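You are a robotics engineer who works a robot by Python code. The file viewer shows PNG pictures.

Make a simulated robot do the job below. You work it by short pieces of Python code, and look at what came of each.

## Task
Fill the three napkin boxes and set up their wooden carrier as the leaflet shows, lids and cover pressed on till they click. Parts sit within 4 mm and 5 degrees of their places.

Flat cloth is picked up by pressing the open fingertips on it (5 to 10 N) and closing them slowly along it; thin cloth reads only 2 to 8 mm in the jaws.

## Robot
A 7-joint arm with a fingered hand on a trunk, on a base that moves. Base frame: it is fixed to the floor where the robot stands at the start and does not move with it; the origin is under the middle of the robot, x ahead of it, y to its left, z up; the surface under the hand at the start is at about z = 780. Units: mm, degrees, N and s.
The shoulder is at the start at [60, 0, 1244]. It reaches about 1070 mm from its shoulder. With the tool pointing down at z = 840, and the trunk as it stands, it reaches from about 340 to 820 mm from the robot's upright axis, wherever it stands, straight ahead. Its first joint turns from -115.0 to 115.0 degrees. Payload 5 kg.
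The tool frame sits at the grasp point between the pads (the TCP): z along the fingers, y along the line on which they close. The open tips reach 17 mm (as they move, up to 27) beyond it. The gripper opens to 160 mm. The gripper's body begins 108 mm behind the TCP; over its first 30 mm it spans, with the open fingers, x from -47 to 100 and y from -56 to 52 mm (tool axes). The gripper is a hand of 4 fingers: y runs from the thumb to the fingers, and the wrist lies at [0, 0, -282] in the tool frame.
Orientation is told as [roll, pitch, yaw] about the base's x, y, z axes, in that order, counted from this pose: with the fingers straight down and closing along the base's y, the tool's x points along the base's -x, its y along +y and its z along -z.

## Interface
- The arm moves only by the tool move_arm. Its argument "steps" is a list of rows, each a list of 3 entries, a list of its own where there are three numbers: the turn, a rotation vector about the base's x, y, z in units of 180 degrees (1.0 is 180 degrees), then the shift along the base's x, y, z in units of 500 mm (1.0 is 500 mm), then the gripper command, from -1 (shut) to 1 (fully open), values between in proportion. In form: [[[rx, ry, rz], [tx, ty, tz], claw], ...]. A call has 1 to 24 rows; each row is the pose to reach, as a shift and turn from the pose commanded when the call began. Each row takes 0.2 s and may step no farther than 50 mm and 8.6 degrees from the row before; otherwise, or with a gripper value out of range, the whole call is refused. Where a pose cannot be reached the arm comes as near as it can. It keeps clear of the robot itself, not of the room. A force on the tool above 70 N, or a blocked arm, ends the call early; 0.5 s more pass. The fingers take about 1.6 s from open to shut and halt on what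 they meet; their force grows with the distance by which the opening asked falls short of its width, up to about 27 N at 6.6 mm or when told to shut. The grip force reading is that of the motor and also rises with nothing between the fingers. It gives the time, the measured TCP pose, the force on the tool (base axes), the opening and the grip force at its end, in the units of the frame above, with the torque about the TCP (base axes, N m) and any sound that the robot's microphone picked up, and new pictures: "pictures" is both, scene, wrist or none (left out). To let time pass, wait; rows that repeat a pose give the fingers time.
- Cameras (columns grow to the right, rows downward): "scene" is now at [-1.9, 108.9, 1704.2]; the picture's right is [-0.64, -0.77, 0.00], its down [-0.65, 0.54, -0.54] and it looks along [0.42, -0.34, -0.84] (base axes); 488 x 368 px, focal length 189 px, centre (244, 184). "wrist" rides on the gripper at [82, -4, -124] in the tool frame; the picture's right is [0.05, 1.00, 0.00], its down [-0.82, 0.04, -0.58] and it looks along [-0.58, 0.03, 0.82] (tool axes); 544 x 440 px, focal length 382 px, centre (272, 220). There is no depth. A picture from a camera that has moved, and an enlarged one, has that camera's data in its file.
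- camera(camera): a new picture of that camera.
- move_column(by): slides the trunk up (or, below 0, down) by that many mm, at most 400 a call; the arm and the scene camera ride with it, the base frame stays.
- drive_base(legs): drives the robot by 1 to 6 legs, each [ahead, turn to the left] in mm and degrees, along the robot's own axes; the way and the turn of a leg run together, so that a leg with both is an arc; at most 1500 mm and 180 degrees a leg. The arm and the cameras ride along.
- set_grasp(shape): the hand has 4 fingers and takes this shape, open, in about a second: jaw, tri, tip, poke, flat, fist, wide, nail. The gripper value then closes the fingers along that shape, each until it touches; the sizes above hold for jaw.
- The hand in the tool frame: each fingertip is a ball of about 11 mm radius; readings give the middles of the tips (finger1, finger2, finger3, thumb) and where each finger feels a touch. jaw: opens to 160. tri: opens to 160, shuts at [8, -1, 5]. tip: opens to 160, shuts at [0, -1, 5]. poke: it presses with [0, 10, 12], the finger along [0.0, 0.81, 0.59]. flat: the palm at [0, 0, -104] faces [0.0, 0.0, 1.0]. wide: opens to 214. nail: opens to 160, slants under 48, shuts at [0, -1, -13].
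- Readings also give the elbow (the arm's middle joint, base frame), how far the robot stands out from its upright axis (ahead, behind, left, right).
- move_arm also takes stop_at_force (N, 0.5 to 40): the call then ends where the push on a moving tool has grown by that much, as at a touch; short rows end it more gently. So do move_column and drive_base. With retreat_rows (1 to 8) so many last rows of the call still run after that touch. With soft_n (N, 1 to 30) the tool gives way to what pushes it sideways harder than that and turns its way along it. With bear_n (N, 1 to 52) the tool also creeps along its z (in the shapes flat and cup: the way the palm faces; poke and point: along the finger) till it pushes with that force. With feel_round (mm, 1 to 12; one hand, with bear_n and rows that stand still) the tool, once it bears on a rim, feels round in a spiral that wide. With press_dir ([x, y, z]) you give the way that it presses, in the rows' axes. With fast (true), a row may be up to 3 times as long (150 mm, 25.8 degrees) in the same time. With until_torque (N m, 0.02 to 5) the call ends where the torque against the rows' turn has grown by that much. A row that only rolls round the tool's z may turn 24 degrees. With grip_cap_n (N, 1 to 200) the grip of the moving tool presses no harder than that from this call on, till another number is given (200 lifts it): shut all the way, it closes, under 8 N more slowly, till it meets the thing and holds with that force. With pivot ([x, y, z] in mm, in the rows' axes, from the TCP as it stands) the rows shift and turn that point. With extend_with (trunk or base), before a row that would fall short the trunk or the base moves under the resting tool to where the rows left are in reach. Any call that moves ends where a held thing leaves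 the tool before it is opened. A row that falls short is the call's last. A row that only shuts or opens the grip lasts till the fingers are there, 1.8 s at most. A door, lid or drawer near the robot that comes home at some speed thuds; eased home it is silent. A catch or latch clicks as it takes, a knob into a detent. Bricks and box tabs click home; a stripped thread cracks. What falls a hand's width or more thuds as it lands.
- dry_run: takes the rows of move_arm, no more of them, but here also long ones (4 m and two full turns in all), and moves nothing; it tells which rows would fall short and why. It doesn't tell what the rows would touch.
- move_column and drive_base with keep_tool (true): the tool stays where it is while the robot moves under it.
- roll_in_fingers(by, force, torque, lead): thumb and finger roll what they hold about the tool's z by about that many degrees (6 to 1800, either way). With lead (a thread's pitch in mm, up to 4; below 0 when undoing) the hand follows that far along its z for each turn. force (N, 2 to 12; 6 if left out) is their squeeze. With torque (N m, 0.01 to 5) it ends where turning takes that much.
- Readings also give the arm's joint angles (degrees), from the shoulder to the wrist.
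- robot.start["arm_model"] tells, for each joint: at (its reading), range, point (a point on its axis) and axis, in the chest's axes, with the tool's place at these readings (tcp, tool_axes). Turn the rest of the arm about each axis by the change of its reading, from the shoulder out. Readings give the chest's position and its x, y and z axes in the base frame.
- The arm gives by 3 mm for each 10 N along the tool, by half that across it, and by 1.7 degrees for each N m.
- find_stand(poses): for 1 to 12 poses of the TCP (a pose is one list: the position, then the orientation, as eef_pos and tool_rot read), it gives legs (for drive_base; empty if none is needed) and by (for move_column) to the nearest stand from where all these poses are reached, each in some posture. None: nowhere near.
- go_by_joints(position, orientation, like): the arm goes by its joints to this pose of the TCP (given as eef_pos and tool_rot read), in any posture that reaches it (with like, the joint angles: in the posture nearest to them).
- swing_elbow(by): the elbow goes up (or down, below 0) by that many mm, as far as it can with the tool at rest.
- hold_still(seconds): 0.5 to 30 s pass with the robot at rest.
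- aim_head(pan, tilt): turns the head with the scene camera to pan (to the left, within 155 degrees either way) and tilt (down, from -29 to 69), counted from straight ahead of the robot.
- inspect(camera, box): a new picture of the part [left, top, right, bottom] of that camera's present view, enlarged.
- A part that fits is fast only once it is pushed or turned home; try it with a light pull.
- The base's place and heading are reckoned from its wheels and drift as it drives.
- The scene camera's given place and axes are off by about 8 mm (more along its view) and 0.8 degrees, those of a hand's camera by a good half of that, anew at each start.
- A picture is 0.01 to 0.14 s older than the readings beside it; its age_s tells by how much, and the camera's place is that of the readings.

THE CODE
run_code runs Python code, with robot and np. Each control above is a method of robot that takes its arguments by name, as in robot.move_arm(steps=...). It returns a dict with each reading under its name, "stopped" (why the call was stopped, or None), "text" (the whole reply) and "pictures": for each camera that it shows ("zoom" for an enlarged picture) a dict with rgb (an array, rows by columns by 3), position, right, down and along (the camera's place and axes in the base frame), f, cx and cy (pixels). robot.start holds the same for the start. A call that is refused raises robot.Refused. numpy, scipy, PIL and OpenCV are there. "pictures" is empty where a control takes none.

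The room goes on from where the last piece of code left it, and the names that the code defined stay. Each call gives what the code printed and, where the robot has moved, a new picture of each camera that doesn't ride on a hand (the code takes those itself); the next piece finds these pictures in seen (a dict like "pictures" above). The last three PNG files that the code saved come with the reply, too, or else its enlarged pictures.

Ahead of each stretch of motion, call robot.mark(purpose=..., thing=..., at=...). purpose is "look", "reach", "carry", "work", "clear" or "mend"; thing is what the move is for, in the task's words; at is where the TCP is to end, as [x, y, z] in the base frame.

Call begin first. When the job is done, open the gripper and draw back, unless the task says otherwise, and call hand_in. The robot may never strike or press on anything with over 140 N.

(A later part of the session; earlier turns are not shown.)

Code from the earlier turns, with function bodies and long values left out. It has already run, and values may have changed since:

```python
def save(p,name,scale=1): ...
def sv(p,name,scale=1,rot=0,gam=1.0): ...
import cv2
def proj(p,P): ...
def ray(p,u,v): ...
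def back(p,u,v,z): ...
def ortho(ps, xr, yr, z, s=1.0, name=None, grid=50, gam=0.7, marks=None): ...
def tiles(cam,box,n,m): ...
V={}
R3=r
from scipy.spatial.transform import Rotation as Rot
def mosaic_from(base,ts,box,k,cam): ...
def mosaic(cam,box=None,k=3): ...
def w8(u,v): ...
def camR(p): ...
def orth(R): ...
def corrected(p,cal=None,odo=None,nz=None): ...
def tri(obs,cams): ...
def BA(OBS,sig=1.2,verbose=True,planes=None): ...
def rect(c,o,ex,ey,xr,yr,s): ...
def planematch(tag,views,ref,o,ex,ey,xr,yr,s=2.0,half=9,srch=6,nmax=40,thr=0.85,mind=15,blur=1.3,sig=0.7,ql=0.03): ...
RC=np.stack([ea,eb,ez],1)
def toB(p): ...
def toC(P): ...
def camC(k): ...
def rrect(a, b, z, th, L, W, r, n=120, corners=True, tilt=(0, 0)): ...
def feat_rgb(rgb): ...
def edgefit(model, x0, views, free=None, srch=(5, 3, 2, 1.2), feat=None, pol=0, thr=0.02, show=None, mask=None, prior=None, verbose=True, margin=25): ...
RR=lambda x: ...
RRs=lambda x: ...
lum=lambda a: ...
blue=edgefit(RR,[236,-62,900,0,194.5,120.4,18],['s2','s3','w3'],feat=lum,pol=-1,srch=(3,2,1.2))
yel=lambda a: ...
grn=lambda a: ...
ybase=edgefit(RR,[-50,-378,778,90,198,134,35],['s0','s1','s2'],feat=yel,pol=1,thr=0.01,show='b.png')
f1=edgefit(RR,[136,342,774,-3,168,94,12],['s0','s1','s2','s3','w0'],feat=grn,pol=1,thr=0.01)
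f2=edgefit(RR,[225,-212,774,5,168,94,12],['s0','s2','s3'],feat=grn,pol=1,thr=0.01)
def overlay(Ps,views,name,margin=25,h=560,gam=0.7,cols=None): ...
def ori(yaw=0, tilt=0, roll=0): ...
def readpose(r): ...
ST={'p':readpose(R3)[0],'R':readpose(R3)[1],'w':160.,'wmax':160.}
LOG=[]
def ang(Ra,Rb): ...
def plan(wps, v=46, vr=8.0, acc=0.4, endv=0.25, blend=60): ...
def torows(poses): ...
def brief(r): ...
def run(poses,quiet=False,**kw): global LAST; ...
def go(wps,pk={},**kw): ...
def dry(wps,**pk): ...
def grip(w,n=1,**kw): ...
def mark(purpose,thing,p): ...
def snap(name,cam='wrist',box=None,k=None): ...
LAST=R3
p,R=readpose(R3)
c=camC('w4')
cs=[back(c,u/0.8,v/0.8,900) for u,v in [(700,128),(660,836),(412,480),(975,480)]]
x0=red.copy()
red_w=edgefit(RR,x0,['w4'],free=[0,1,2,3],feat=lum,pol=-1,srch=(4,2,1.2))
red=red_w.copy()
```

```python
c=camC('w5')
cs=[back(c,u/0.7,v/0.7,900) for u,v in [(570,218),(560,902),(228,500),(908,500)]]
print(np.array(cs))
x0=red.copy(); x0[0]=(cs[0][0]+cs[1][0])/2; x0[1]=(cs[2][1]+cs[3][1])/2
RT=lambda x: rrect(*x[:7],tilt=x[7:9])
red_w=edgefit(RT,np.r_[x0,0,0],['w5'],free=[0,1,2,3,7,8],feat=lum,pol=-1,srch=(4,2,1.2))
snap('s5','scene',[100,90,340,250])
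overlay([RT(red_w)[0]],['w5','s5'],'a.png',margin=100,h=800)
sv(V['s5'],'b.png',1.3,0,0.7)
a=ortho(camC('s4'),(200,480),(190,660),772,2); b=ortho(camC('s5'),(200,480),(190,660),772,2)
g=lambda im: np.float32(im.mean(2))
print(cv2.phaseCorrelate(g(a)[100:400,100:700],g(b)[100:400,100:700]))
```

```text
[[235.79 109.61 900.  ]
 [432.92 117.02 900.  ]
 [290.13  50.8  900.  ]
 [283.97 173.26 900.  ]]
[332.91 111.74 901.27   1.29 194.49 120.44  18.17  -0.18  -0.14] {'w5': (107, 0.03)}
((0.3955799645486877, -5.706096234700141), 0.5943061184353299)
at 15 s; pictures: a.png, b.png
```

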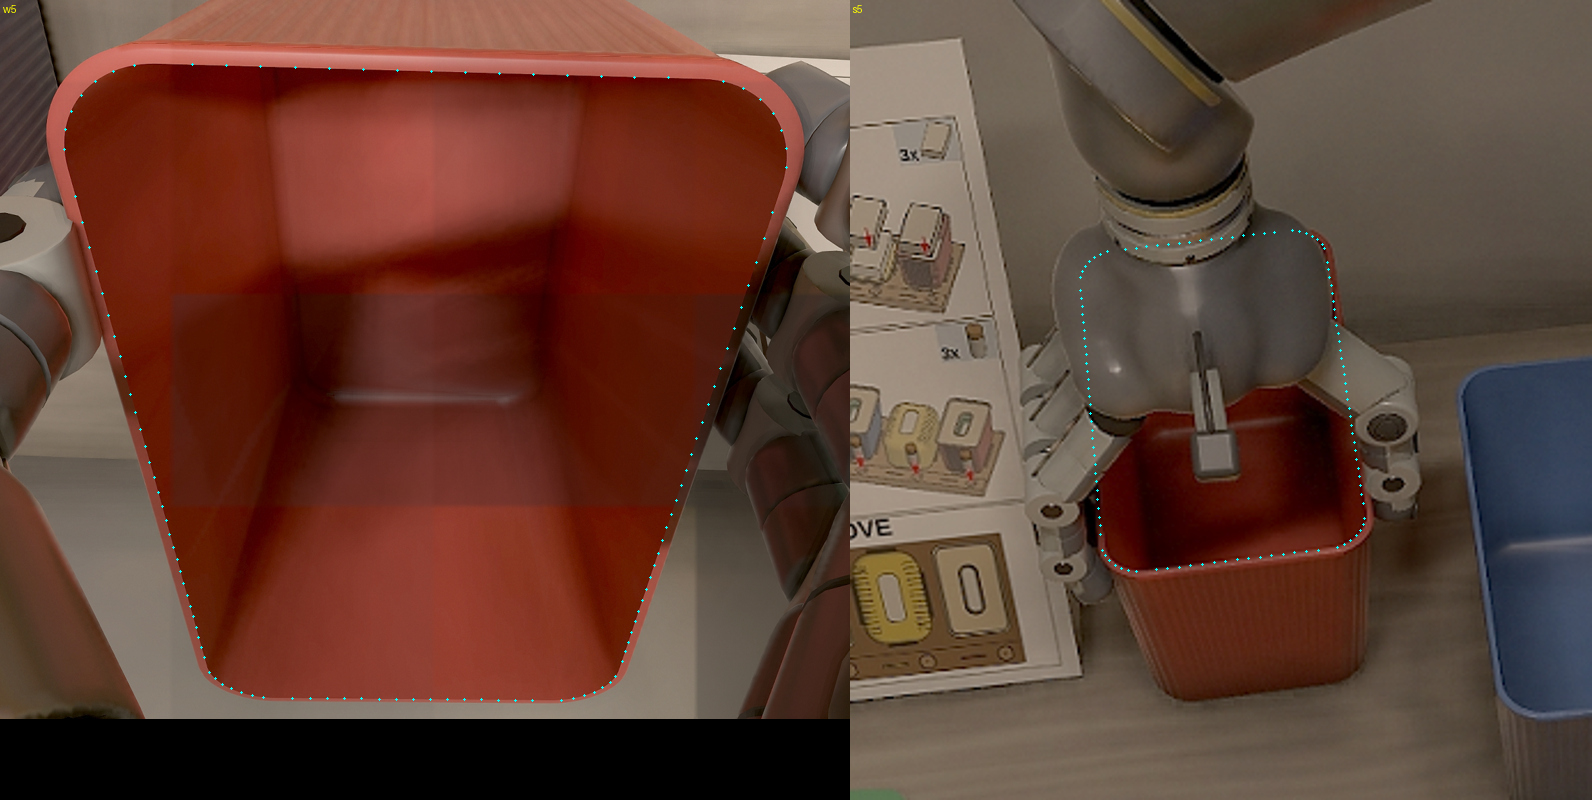

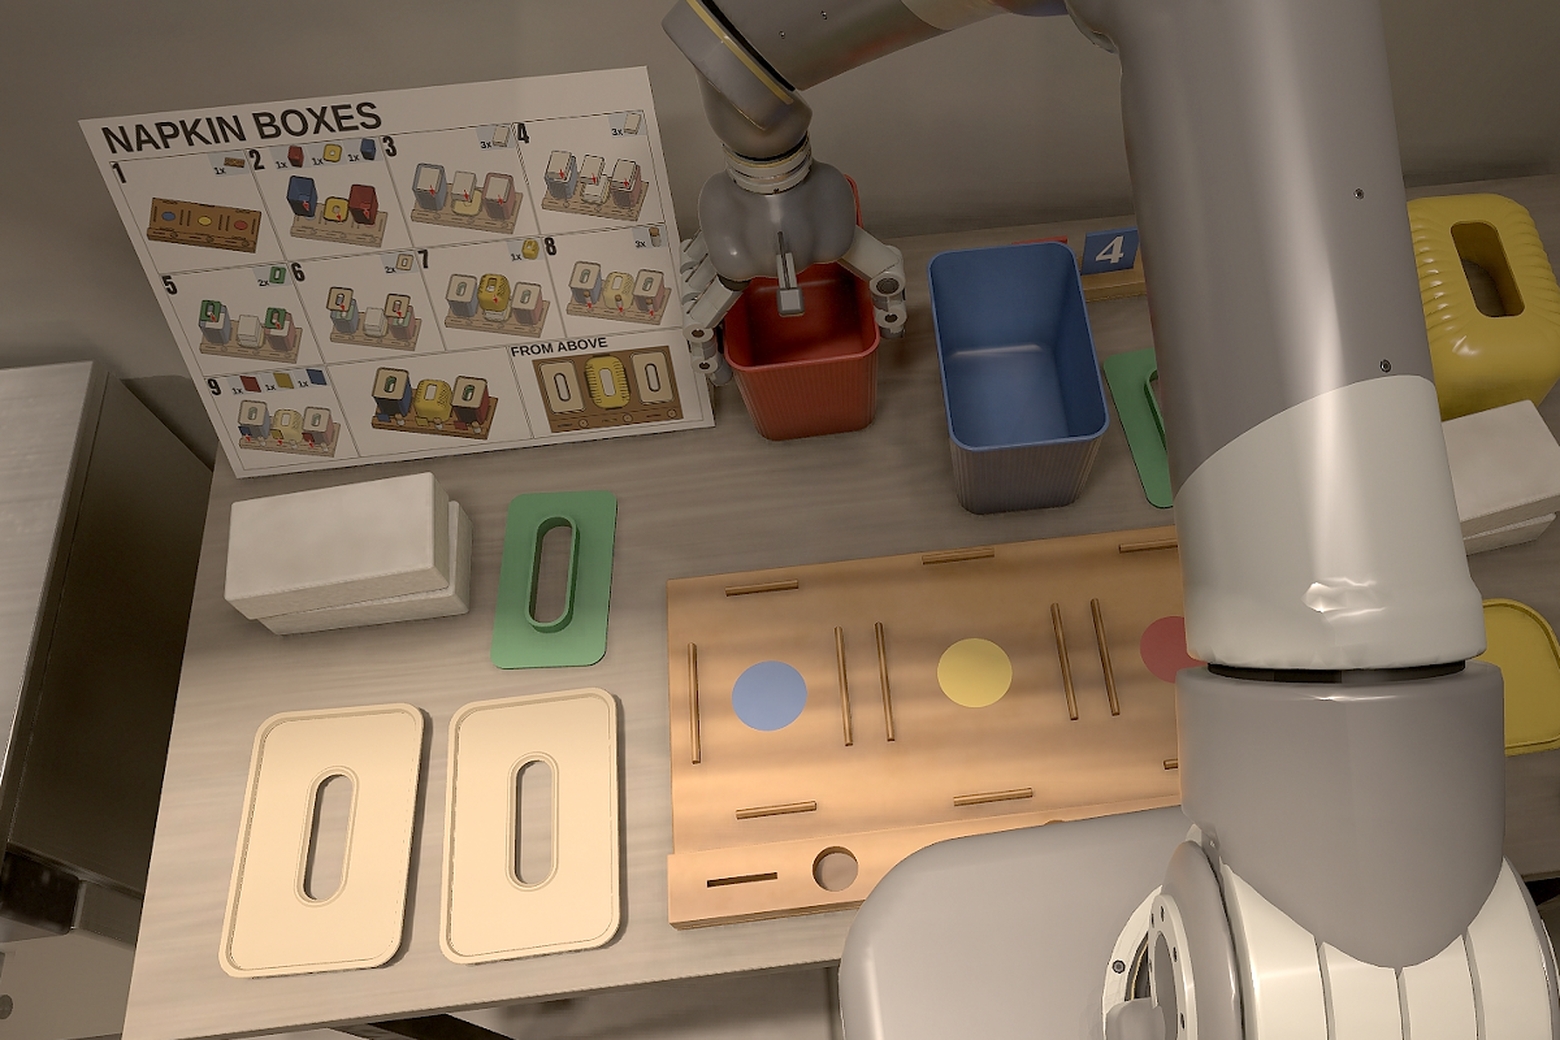

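```python
a=ortho(camC('s4'),(-180,130),(-100,260),786,2); b=ortho(camC('s5'),(-180,130),(-100,260),786,2)
print('carrier shift px',cv2.phaseCorrelate(g(a)[:450],g(b)[:450]))
AM=robot.start['arm_model']
def fk(q):
    R=np.eye(3); t=np.zeros(3); pts=[]
    for i in range(7):
        ax=np.array(AM['axis'][i]); pt=np.array(AM['point'][i]); Ri=Rot.from_rotvec(np.radians(q[i]-AM['at'][i])*ax/np.linalg.norm(ax)).as_matrix()
        pts.append(R@pt+t)
        t=t+R@(pt-Ri@pt); R=R@Ri
    return R@np.array(AM['tcp'])+t, R@np.array(AM['tool_axes']).T, np.array(pts)
for q4 in (2,10,20,30,140,147):
    q=list(AM['at']); q[3]=q4; _,_,pts=fk(q); print(q4,np.linalg.norm(pts[5]-pts[1]))
ch=toC(LAST['chest position']); cx=np.array(LAST['chest axes'][0]); print(ch,LAST['chest axes'],LAST['robot x, y, heading'])
SH=ch+np.array([60,0,0]); print('shoulder',SH)
def reach(p,R,dz=0):
    w=np.array(p)-R[:,2]*282; return np.linalg.norm(w-SH-[0,0,dz])
for nm,p,R in [('red place',[-53,-165,903],ori()),('red carry',[-53,-84,940],ori()),('ybase',[-51,-378,795],ori(-89)),('ybase pl',[0,0,805],ori()),('st1',[150,495,850],ori(93)),('st3',[354,-343,850],ori()),('st3low',[354,-343,810],ori()),('cover',[283,-478,830],ori()),('over red',[0,-165,990],ori()),('card',[405,-237,840],ori()),('rail',[-145,-42,850],ori())]:
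    print(nm,[round(reach(p,R,dz)) for dz in(-100,-50,0,50,100,137)])
```

```text
carrier shift px ((-0.0069684089376664815, -0.17943840611758333), 0.9053625667242357)
2 781.2199595793537
10 783.8836318182719
20 781.8433392720586
30 773.8531259004493
140 341.13018897243626
147 297.4113912990197
[-385.2   -83.45 1244.4 ] [[0.9832, -0.1824, -0.0001], [0.1824, 0.9832, -0.0001], [0.0001, 0.0001, 1.0]] [109.4, -333.8, -10.3]
shoulder [-325.2   -83.45 1244.4 ]
red place [287, 284, 290, 304, 326, 345]
red carry [283, 274, 273, 282, 298, 315]
ybase [408, 419, 436, 457, 483, 505]
ybase pl [341, 353, 371, 395, 423, 447]
st1 [749, 751, 757, 766, 778, 789]
st3 [727, 730, 736, 745, 757, 769]
st3low [729, 734, 743, 755, 770, 783]
cover [726, 730, 737, 748, 761, 773]
over red [359, 344, 336, 336, 343, 353]
card [747, 750, 756, 766, 779, 790]
rail [185, 195, 216, 246, 282, 310]
at 15 s; pictures: none, as the robot has not moved
```

```python
def column(by,**kw):
    global LAST
    r=robot.move_column(by=by,**kw); LAST=r
    if not kw.get('keep_tool'): ST['p']=ST['p']+[0,0,by]
    LOG.append((ST['p'].copy(),ST['R'].copy(),{k:v for k,v in r.items() if k!='pictures'})); brief(r); return r
mark('carry','red box',[-53,-165,903])
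grip(0,grip_cap_n=200)
column(70)
snap('w6')
x=edgefit(RT,red_w+[0,0,70,0,0,0,0,0,0],['w6'],free=[0,1,2,3,7,8],feat=lum,pol=-1,srch=(6,4,2,1.2),show='a.png')
wp=[([-34,113,948],ori(-1.6),0,45),([-34,-120,938],None,0,40),([-53,-163,922],)]
dry(wp)
```

```text
t 15.1 at [279.4 113.5 889.5] -cmd [-0.6 -0.1 -0.5] rot [ 0.2  -0.2  -0.01] F [-0.  -0.4  0. ] M [ 0.03 -0.03 -0.01] w 116.1 gf 27.0 | stopped: None
   mean force: [-0.32, -0.04, -0.01] | fingertips: [[30.2, 65.2, 6.0], [0.4, 68.3, 6.0], [-30.3, 69.3, 6.2], [-0.1, -73.1, 4.2]] | touch: [[26.3, 59.8, 6.9], [-0.1, 60.6, 6.2], [-31.1, 61.6, 5.3], [0.3, -64.6, -14.9]] | joint angles: [5.7, 60.4, 33.6, 82.7, -54.9, 57.0, -62.2] | elbow: [513.4, -423.7, 1406.4] | joints allow a turn about the tool's z of: [320.0, -110.0] | trunk travel left (down, up): [-853.0, 137.0]
t 16.5 at [279.1 112.4 959.3] -cmd [-0.9 -1.2 -0.7] rot [-0.1  -0.1  -0.01] F [-0.7  0.4 -1.2] M [-0.02  0.08 -0.03] w 116.2 gf 26.9 | stopped: None
   fingertips: [[30.2, 65.2, 6.0], [0.4, 68.3, 6.0], [-30.3, 69.3, 6.2], [-0.1, -72.7, 4.1]] | touch: [[26.6, 59.2, 6.2], [0.5, 59.7, 5.7], [-31.2, 61.0, 4.6], [-0.3, -63.8, -15.6]] | joint angles: [6.1, 60.8, 34.3, 82.5, -55.8, 57.7, -62.1] | elbow: [512.6, -422.8, 1474.0] | trunk travel left (down, up): [-923.0, 67.0]
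[334.23 111.43 970.13   1.19 194.49 120.44  18.17  -0.45   0.41] {'w6': (110, 0.02)}
15 rows: every row is in reach
fingertips at the last pose, as now bent (base frame): [[404.0, -410.0, 915.0], [433.0, -416.0, 915.0], [463.0, -422.0, 915.0], [400.0, -551.0, 917.0]]
at 17 s; pictures: scene, a.png
```

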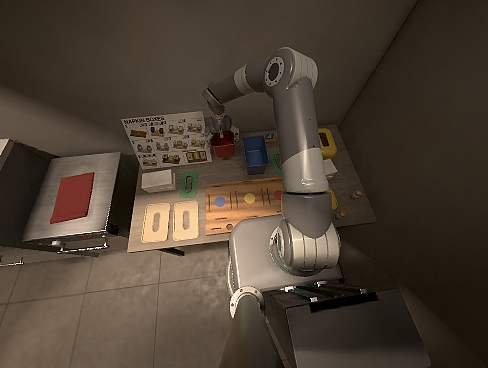

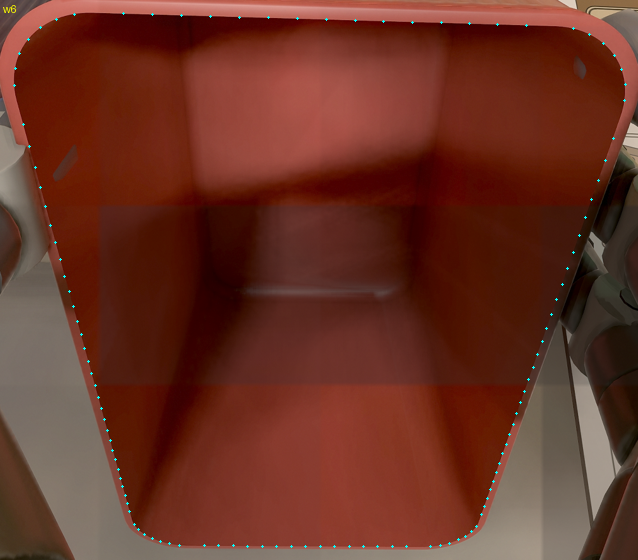

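```python
for k in ('w4','w5','w6'):
    p,R=V[k]['cmd']; c=V[k]; Rc=RC.T@orth(camR(c))
    print(k,((toC(c['position'])-p)@R).round(2),np.degrees(Rot.from_matrix(R.T@Rc).as_rotvec()).round(2))
for k in ('s3','s4','s5'): print(k,V[k]['position'],np.round(V[k]['along'],4).tolist())
r=go([([-34,113,948],ori(-1.5),0,45),([-34,-120,938],None,0,40),([-54.3,-162,922],)])
snap('w7'); snap('s7','scene',[150,110,380,270])
x=edgefit(RT,np.r_[0,-165.4,932,0,red[4:],-0.4,0.4],['w7'],free=[0,1,2,3,7,8],feat=lum,pol=-1,srch=(5,3,2,1.2))
sv(V['w7'],'a.png',0.7,0,0.8); sv(V['s7'],'b.png',1.3,0,0.7)
```

```text
w4 [  81.06   -6.28 -124.  ] [-28.07 -26.65  84.41]
w5 [  82.28   -5.08 -124.4 ] [-28.3  -26.81  83.97]
w6 [  80.73   -6.48 -123.8 ] [-28.14 -26.67  83.95]
s3 [ 143.4 -188.6 1696.1] [0.4167, -0.139, -0.8984]
s4 [ 143.4 -188.5 1696.1] [0.4166, -0.1391, -0.8984]
s5 [ 143.4 -188.4 1696.1] [0.4167, -0.1392, -0.8983]
rows 15
t 20.0 at [ -55.6 -163.1  921.2] -cmd [-1.3 -1.1 -0.8] rot [ 0.01  0.2  -0.21] F [0.3 0.1 0.1] M [0.   0.08 0.01] w 116.1 gf 27.4 | stopped: None
   fingertips: [[30.2, 65.2, 6.0], [0.4, 68.3, 6.0], [-30.3, 69.3, 6.2], [-0.1, -72.7, 4.1]] | touch: [[27.4, 59.1, 5.6], [-0.7, 59.6, 5.7], [-31.0, 60.7, 4.8], [0.1, -63.8, -16.1]] | joint angles: [0.0, 39.3, -18.1, 146.0, -68.3, -13.8, -25.9] | elbow: [437.4, -404.1, 1585.7] | joints allow a turn about the tool's z of: [350.0, -210.0] | trunk travel left (down, up): [-923.0, 67.0]
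[   0.48 -165.63  931.46   -0.35  194.49  120.44   18.17   -0.5     0.51] {'w7': (98, 0.02)}
at 20 s; pictures: scene, a.png, b.png
```

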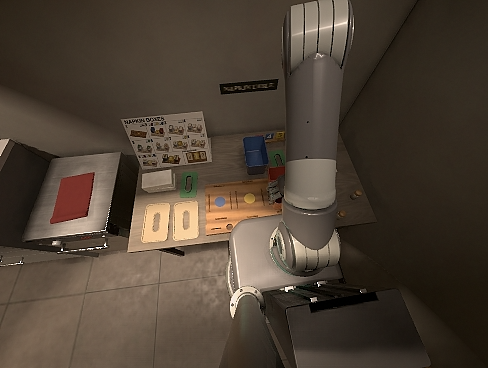

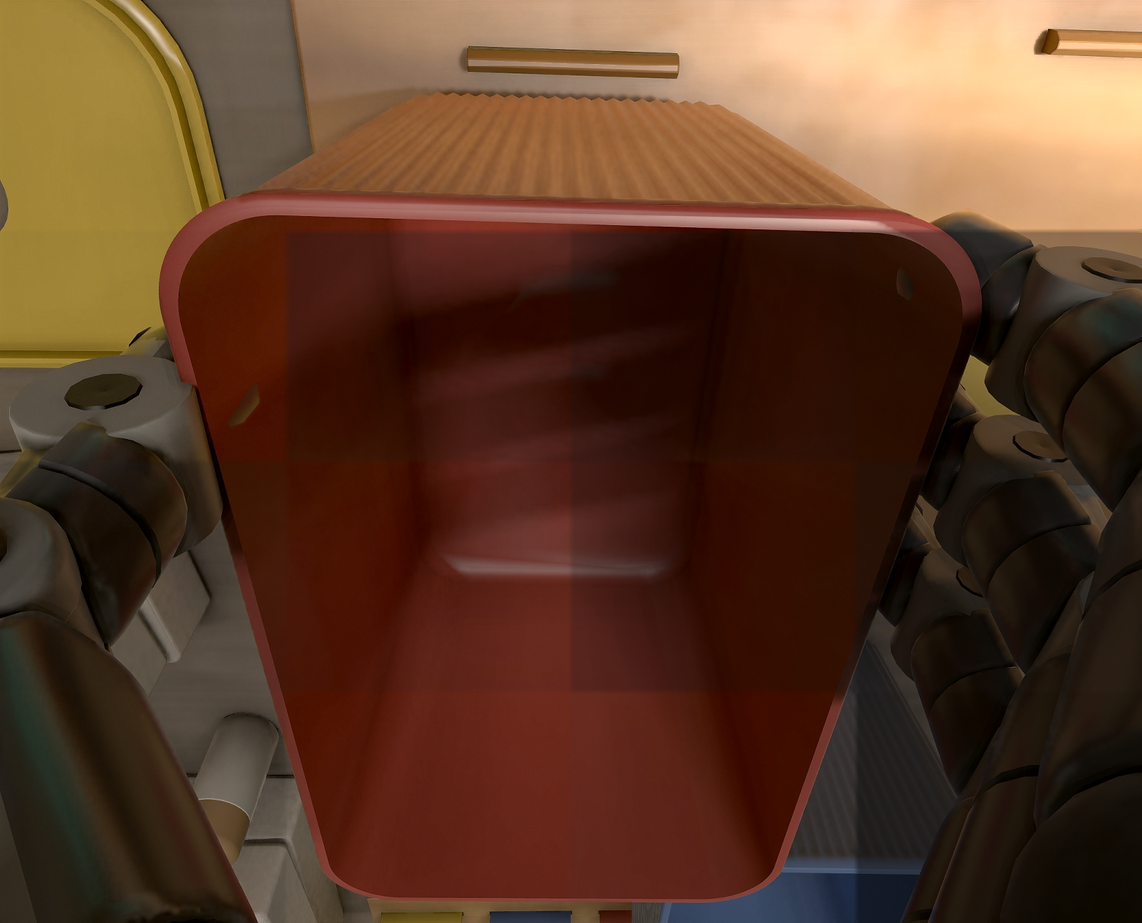

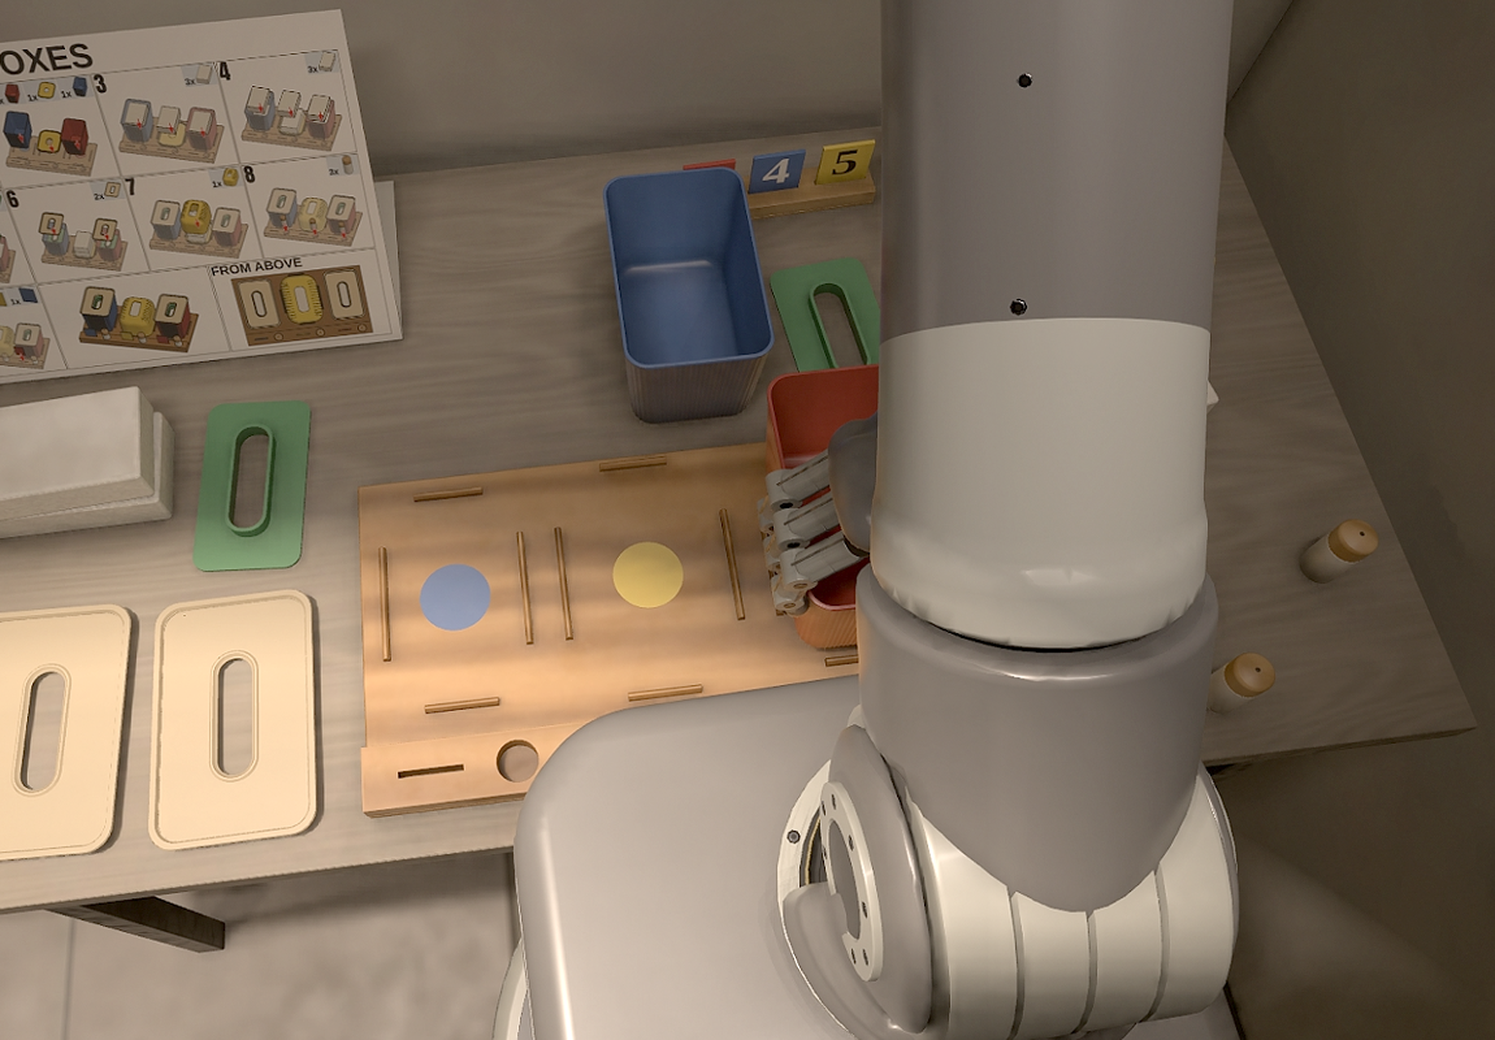

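```python
c=camC('w7')
for nm,(u,v),z in [('ribL',(467,59),788),('ribR',(679,66),788),('foot',(573,98),805),('footL',(470,95),805),('footR',(680,101),805),('yrib',(1045,41),788)]:
    print(nm,back(c,u/0.7,v/0.7,z))
c=camC('s7')
for nm,(u,v),z in [('ydot',(648,574),785.4),('bdot',(455,597),785.4)]:
    print(nm,back(c,u/1.3,v/1.3,z))
r=robot.inspect(camera='wrist',box=[170,0,370,100]);sv(r['pictures']['zoom'],'a.png',2,0,0.9)
r=robot.inspect(camera='wrist',box=[0,0,140,200]);sv(r['pictures']['zoom'],'b.png',2,0,0.8)
```

```text
ribL [ -95.35 -196.04  788.  ]
ribR [ -95.2  -134.54  788.  ]
foot [ -88.99 -165.25  805.  ]
footL [ -88.98 -193.75  805.  ]
footR [ -89.03 -135.52  805.  ]
yrib [-104.54  -30.47  788.  ]
ydot [ -0.08  -0.07 785.4 ]
bdot [ -1.01 165.77 785.4 ]
at 20 s; pictures: a.png, b.png
```

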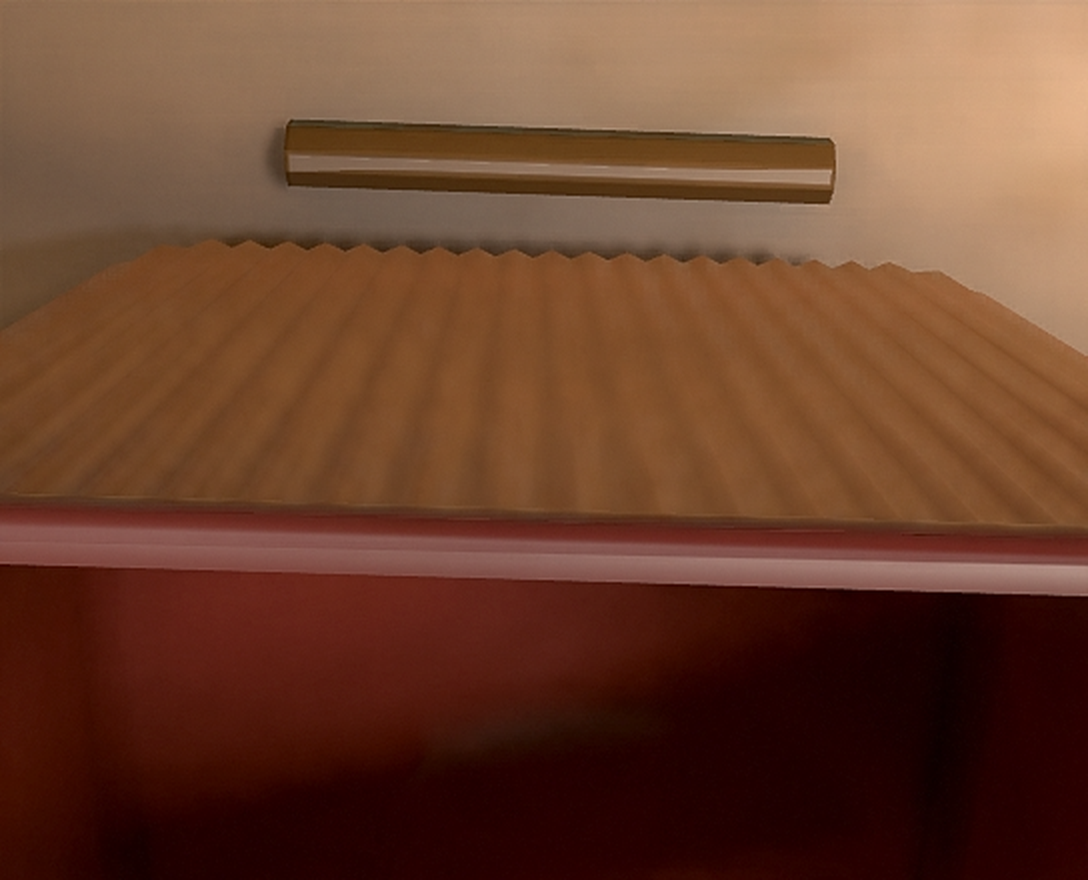

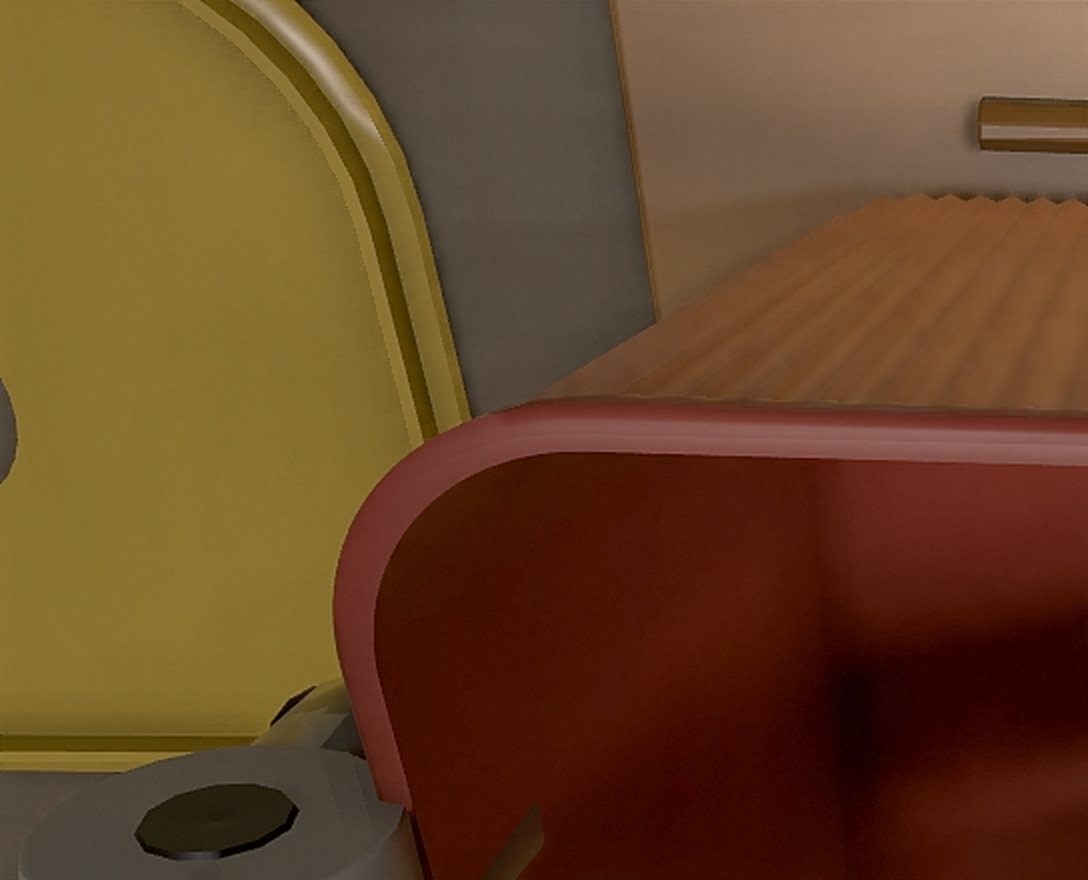

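```python
E=np.array([readpose(r_)[0]-p for p,R,r_ in LOG]); bias=E[[0,1,4,5]].mean(0); print(bias)
ST['p']=ST['p']+bias; LOG=[]
def run(poses,quiet=False,**kw):
    global LAST
    assert len(poses)<=24,len(poses)
    p0=ST['p'].copy(); R0_=ST['R'].copy()
    r=robot.move_arm(steps=torows(poses),**kw)
    if r['stopped'] or kw.get('bear_n') or kw.get('soft_n'):
        pr,Rr=readpose(r); ST['w']=poses[-1][2]
        pts=np.array([p0]+[q[0] for q in poses]); t=np.linspace(0,len(pts)-1,60*len(pts))
        D=np.stack([np.interp(t,np.arange(len(pts)),pts[:,j]) for j in range(3)],1); i=np.linalg.norm(D-pr,axis=1).argmin()
        ST['p']=D[i] if np.linalg.norm(D[i]-pr)<1.8 and not (kw.get('bear_n') or kw.get('soft_n')) else pr
        ST['R']=poses[-1][1] if ang(poses[-1][1],Rr)<0.8 else Rr
    else: ST['p'],ST['R'],ST['w']=poses[-1]
    LOG.append((ST['p'].copy(),ST['R'].copy(),{k:v for k,v in r.items() if k!='pictures'})); LAST=r
    if not quiet: brief(r)
    return r
p=ST['p']+[0,0.7,0]
mark('carry','red box',[p[0],p[1],902])
r=go([([p[0],p[1],898],)],pk=dict(v=6,acc=1,endv=0.6),stop_at_force=3)
```

```text
[-0.66 -0.77 -0.72]
rows 5
t 21.7 at [ -55.6 -163.4  901.3] -cmd [-0.7 -1.3 -0. ] rot [-0.21 -0.29 -0.21] F [-0.5  0.5 -0.1] M [ 0.02  0.02 -0.02] w 115.7 gf 27.3 | stopped: stopped in row 5: the force on the tool changed by as much as was asked; the commanded pose now lies on the row's line, as far along as the tool got
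   fingertips: [[30.2, 65.2, 6.0], [0.4, 68.3, 6.0], [-30.3, 69.3, 6.2], [-0.1, -72.7, 4.1]] | touch: [[27.3, 59.6, 6.0], [-0.7, 60.1, 6.3], [-31.6, 60.6, 4.4], [0.6, -64.0, -16.2]] | joint angles: [-4.2, 44.4, -21.3, 145.0, -58.3, -19.1, -31.0] | elbow: [462.6, -391.0, 1565.1] | joints allow a turn about the tool's z of: [350.0, -210.0] | trunk travel left (down, up): [-924.0, 66.0] | stopped in row 5: the force on the tool changed by as much as was asked; the commanded pose now lies on the row's line, as far along as the tool got
at 22 s; pictures: scene
```

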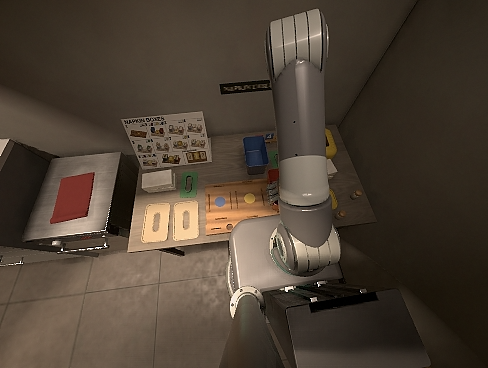

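```python
p=ST['p'].copy()
mark('clear','red box',[p[0],p[1],950])
r=grip(142)
snap('w8')
redP=edgefit(RT,np.r_[0,-165.4,912,0,red[4:],0,0],['w8'],free=[0,1,2,3,7,8],feat=lum,pol=-1,srch=(5,3,2,1.2))
wp=[([p[0]+8,p[1],948],None,142,30),([-45,-300,950],ori(-55),146),([-52,-378,880],ori(-88.8),146)]
dry(wp)
for k,pts in {'4':dict(thD=((77,438),(657,465)),thM=((-8,612),(647,433)),f1D=((1325,305),(461,509)))}.items():
    for n,(a,b) in pts.items():
        cams={'w':camC('w4'),'s':camC('s4')}
        # s4 was retaken with box [100,100,420,250]; the picks are from the first one (box [130,60..], shown at 1.2)
        ub=(b[0]/1.2/5+130-100)*5; vb=(b[1]/1.2/5+60-100)*5
        P=tri({'w':(a[0]/0.8,a[1]/0.8),'s':(ub,vb)},cams); pp,RR_=V['w4']['cmd']
        print(n,(P-pp-bias)@RR_)
```

```text
t 23.1 at [ -55.5 -163.4  901.2] -cmd [-0.6 -1.2 -0.1] rot [-0.21 -0.29 -0.21] F [-0.4  0.5  0. ] M [-0.02 -0.01  0.02] w 142.5 gf 0.0 | stopped: None
   mean force: [-0.11, 0.09, -0.29] | fingertips: [[30.8, 81.0, 7.4], [0.9, 80.9, 6.1], [-30.3, 81.8, 5.8], [0.2, -83.1, 5.6]] | joint angles: [-4.3, 44.4, -21.4, 145.0, -58.0, -19.2, -31.1] | elbow: [462.6, -391.0, 1565.1] | joints allow a turn about the tool's z of: [350.0, -210.0] | trunk travel left (down, up): [-924.0, 66.0]
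[  -0.63 -164.48  913.34   -0.67  194.49  120.44   18.17   -0.     -0.09] {'w8': (96, 0.05)}
14 rows: every row is in reach
fingertips at the last pose, as now bent (base frame): [[458.0, -677.0, 873.0], [452.0, -707.0, 874.0], [448.0, -736.0, 874.0], [292.0, -675.0, 875.0]]
thD [ 14.93 -81.53 -14.56]
thM [ 11.43 -75.02 -48.3 ]
f1D [ 41.32  79.66 -15.43]
at 23 s; pictures: scene, 316_zoom.png, 317_zoom.png, 318_zoom.png
```

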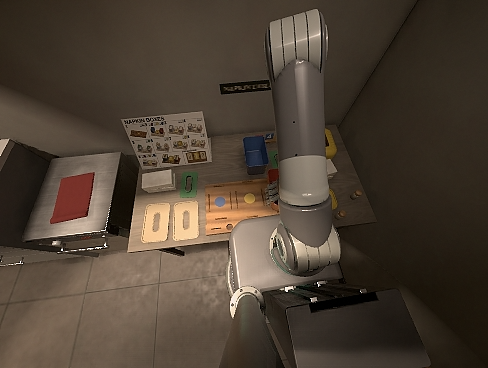

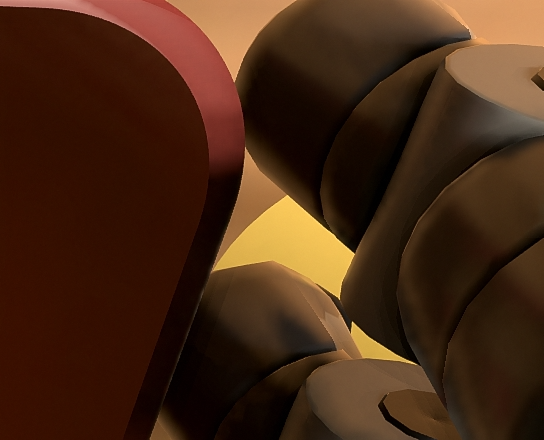

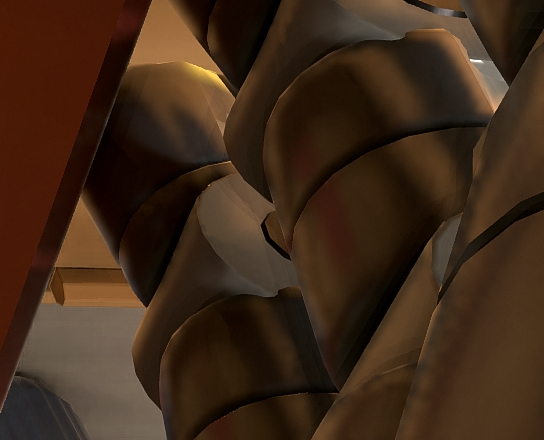

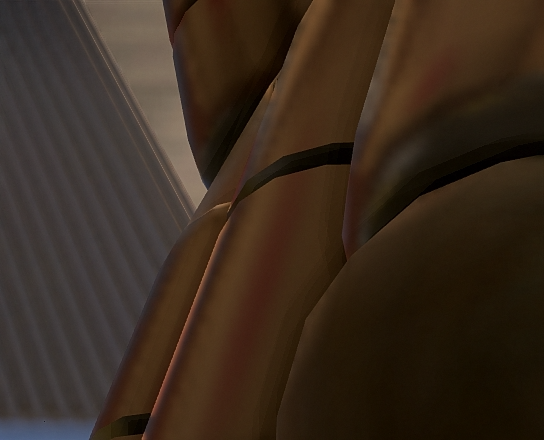

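```python
mark('reach','yellow base',[-52,-378,792])
r=go(wp)
snap('w9'); sv(V['w9'],'a.png',0.8,0,0.8)
yb=edgefit(RR,ybase,['w9'],free=[0,1,3],feat=yel,pol=1,thr=0.01,srch=(5,3,2),show='b.png')
```

```text
rows 14
t 26.6 at [ -51.4 -378.9  879.2] -cmd [ 0.6 -0.9 -0.8] rot [-0.2  -0.    0.09] F [0.2 0.  0.1] M [-0.01 -0.02 -0.03] w 145.8 gf 0.1 | stopped: None
   fingertips: [[29.7, 83.1, 7.4], [0.0, 83.9, 6.0], [-30.3, 83.5, 5.8], [0.0, -86.1, 3.6]] | joint angles: [19.5, 54.3, -31.0, 124.8, -93.8, -29.0, 71.3] | elbow: [449.6, -528.0, 1513.7] | joints allow a turn about the tool's z of: [100.0, -290.0] | trunk travel left (down, up): [-924.0, 66.0]
[ -50.3  -377.91  776.34   91.16  198.22  135.32   39.4 ] {'w9': (88, 1.41)}
at 27 s; pictures: scene, a.png, b.png
```

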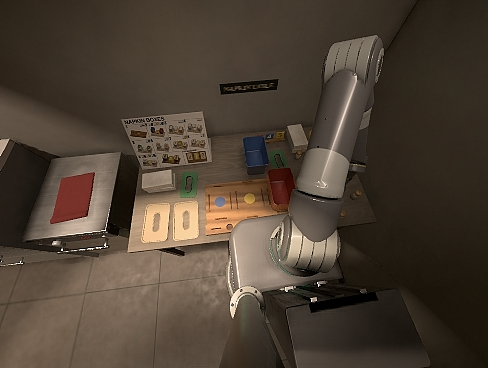

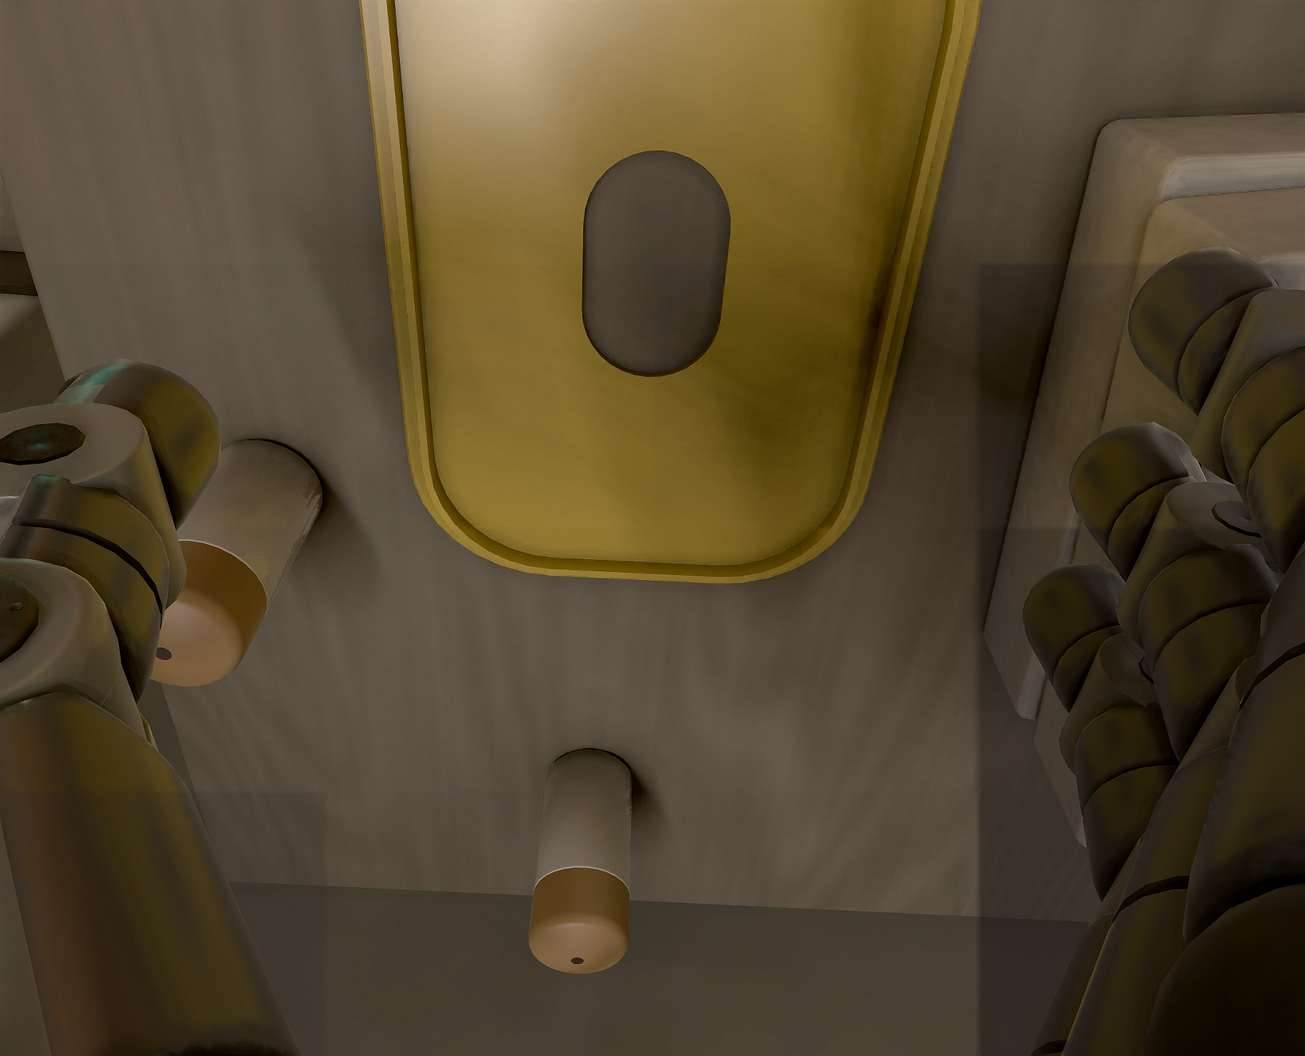

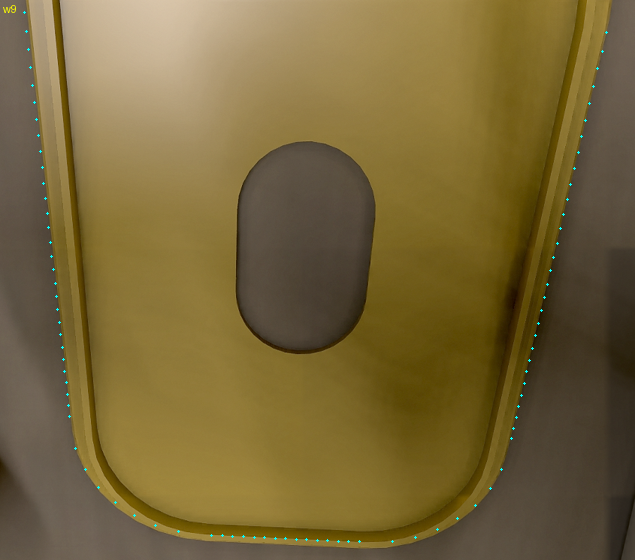

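```python
r=robot.inspect(camera='wrist',box=[280,175,380,256]);z1=r['pictures']['zoom'];sv(z1,'a.png',2,0,0.8)
r=robot.inspect(camera='wrist',box=[135,0,215,65]);z2=r['pictures']['zoom'];sv(z2,'b.png',2,0,0.8)
yh=edgefit(RR,[-50.5,-378,776,91.2,57,36,17],['w9','s2','s1','s0'],feat=yel,pol=-1,thr=0.01,srch=(3,2,1))
yi=edgefit(RR,[-50.5,-378,776,91.2,183,120,30],['w9','s2','s1','w7'],feat=lum,pol=1,thr=0.01,srch=(2,1.2,1),mask=lambda k,P,N,uv,c:((P-c['position'])*N).sum(1)>15)
yt=edgefit(RR,[-50.5,-378,783,91.2,183,120,30],['w9','s2','s1','w7'],feat=lum,pol=-1,thr=0.01,srch=(2,1.2,1))
overlay([RR(yi)[0],RR(yt)[0]],['w9','s2'],'c.png',h=800)
```

```text
[ -50.08 -378.72  777.12   90.9    56.91   35.47   17.74] {'w9': (118, 0.19), 's2': (90, 0.74), 's1': (108, 0.67), 's0': (118, 1.0)}
[ -50.09 -378.92  776.15   90.98  187.04  119.41   34.61] {'w9': (87, 0.21), 's2': (58, 1.26), 's1': (58, 0.74), 'w7': (13, 0.27)}
[ -50.08 -380.02  782.05   91.01  184.68  120.03   34.34] {'w9': (89, 0.21), 's2': (114, 0.51), 's1': (92, 0.78), 'w7': (25, 0.25)}
at 27 s; pictures: a.png, b.png, c.png
```

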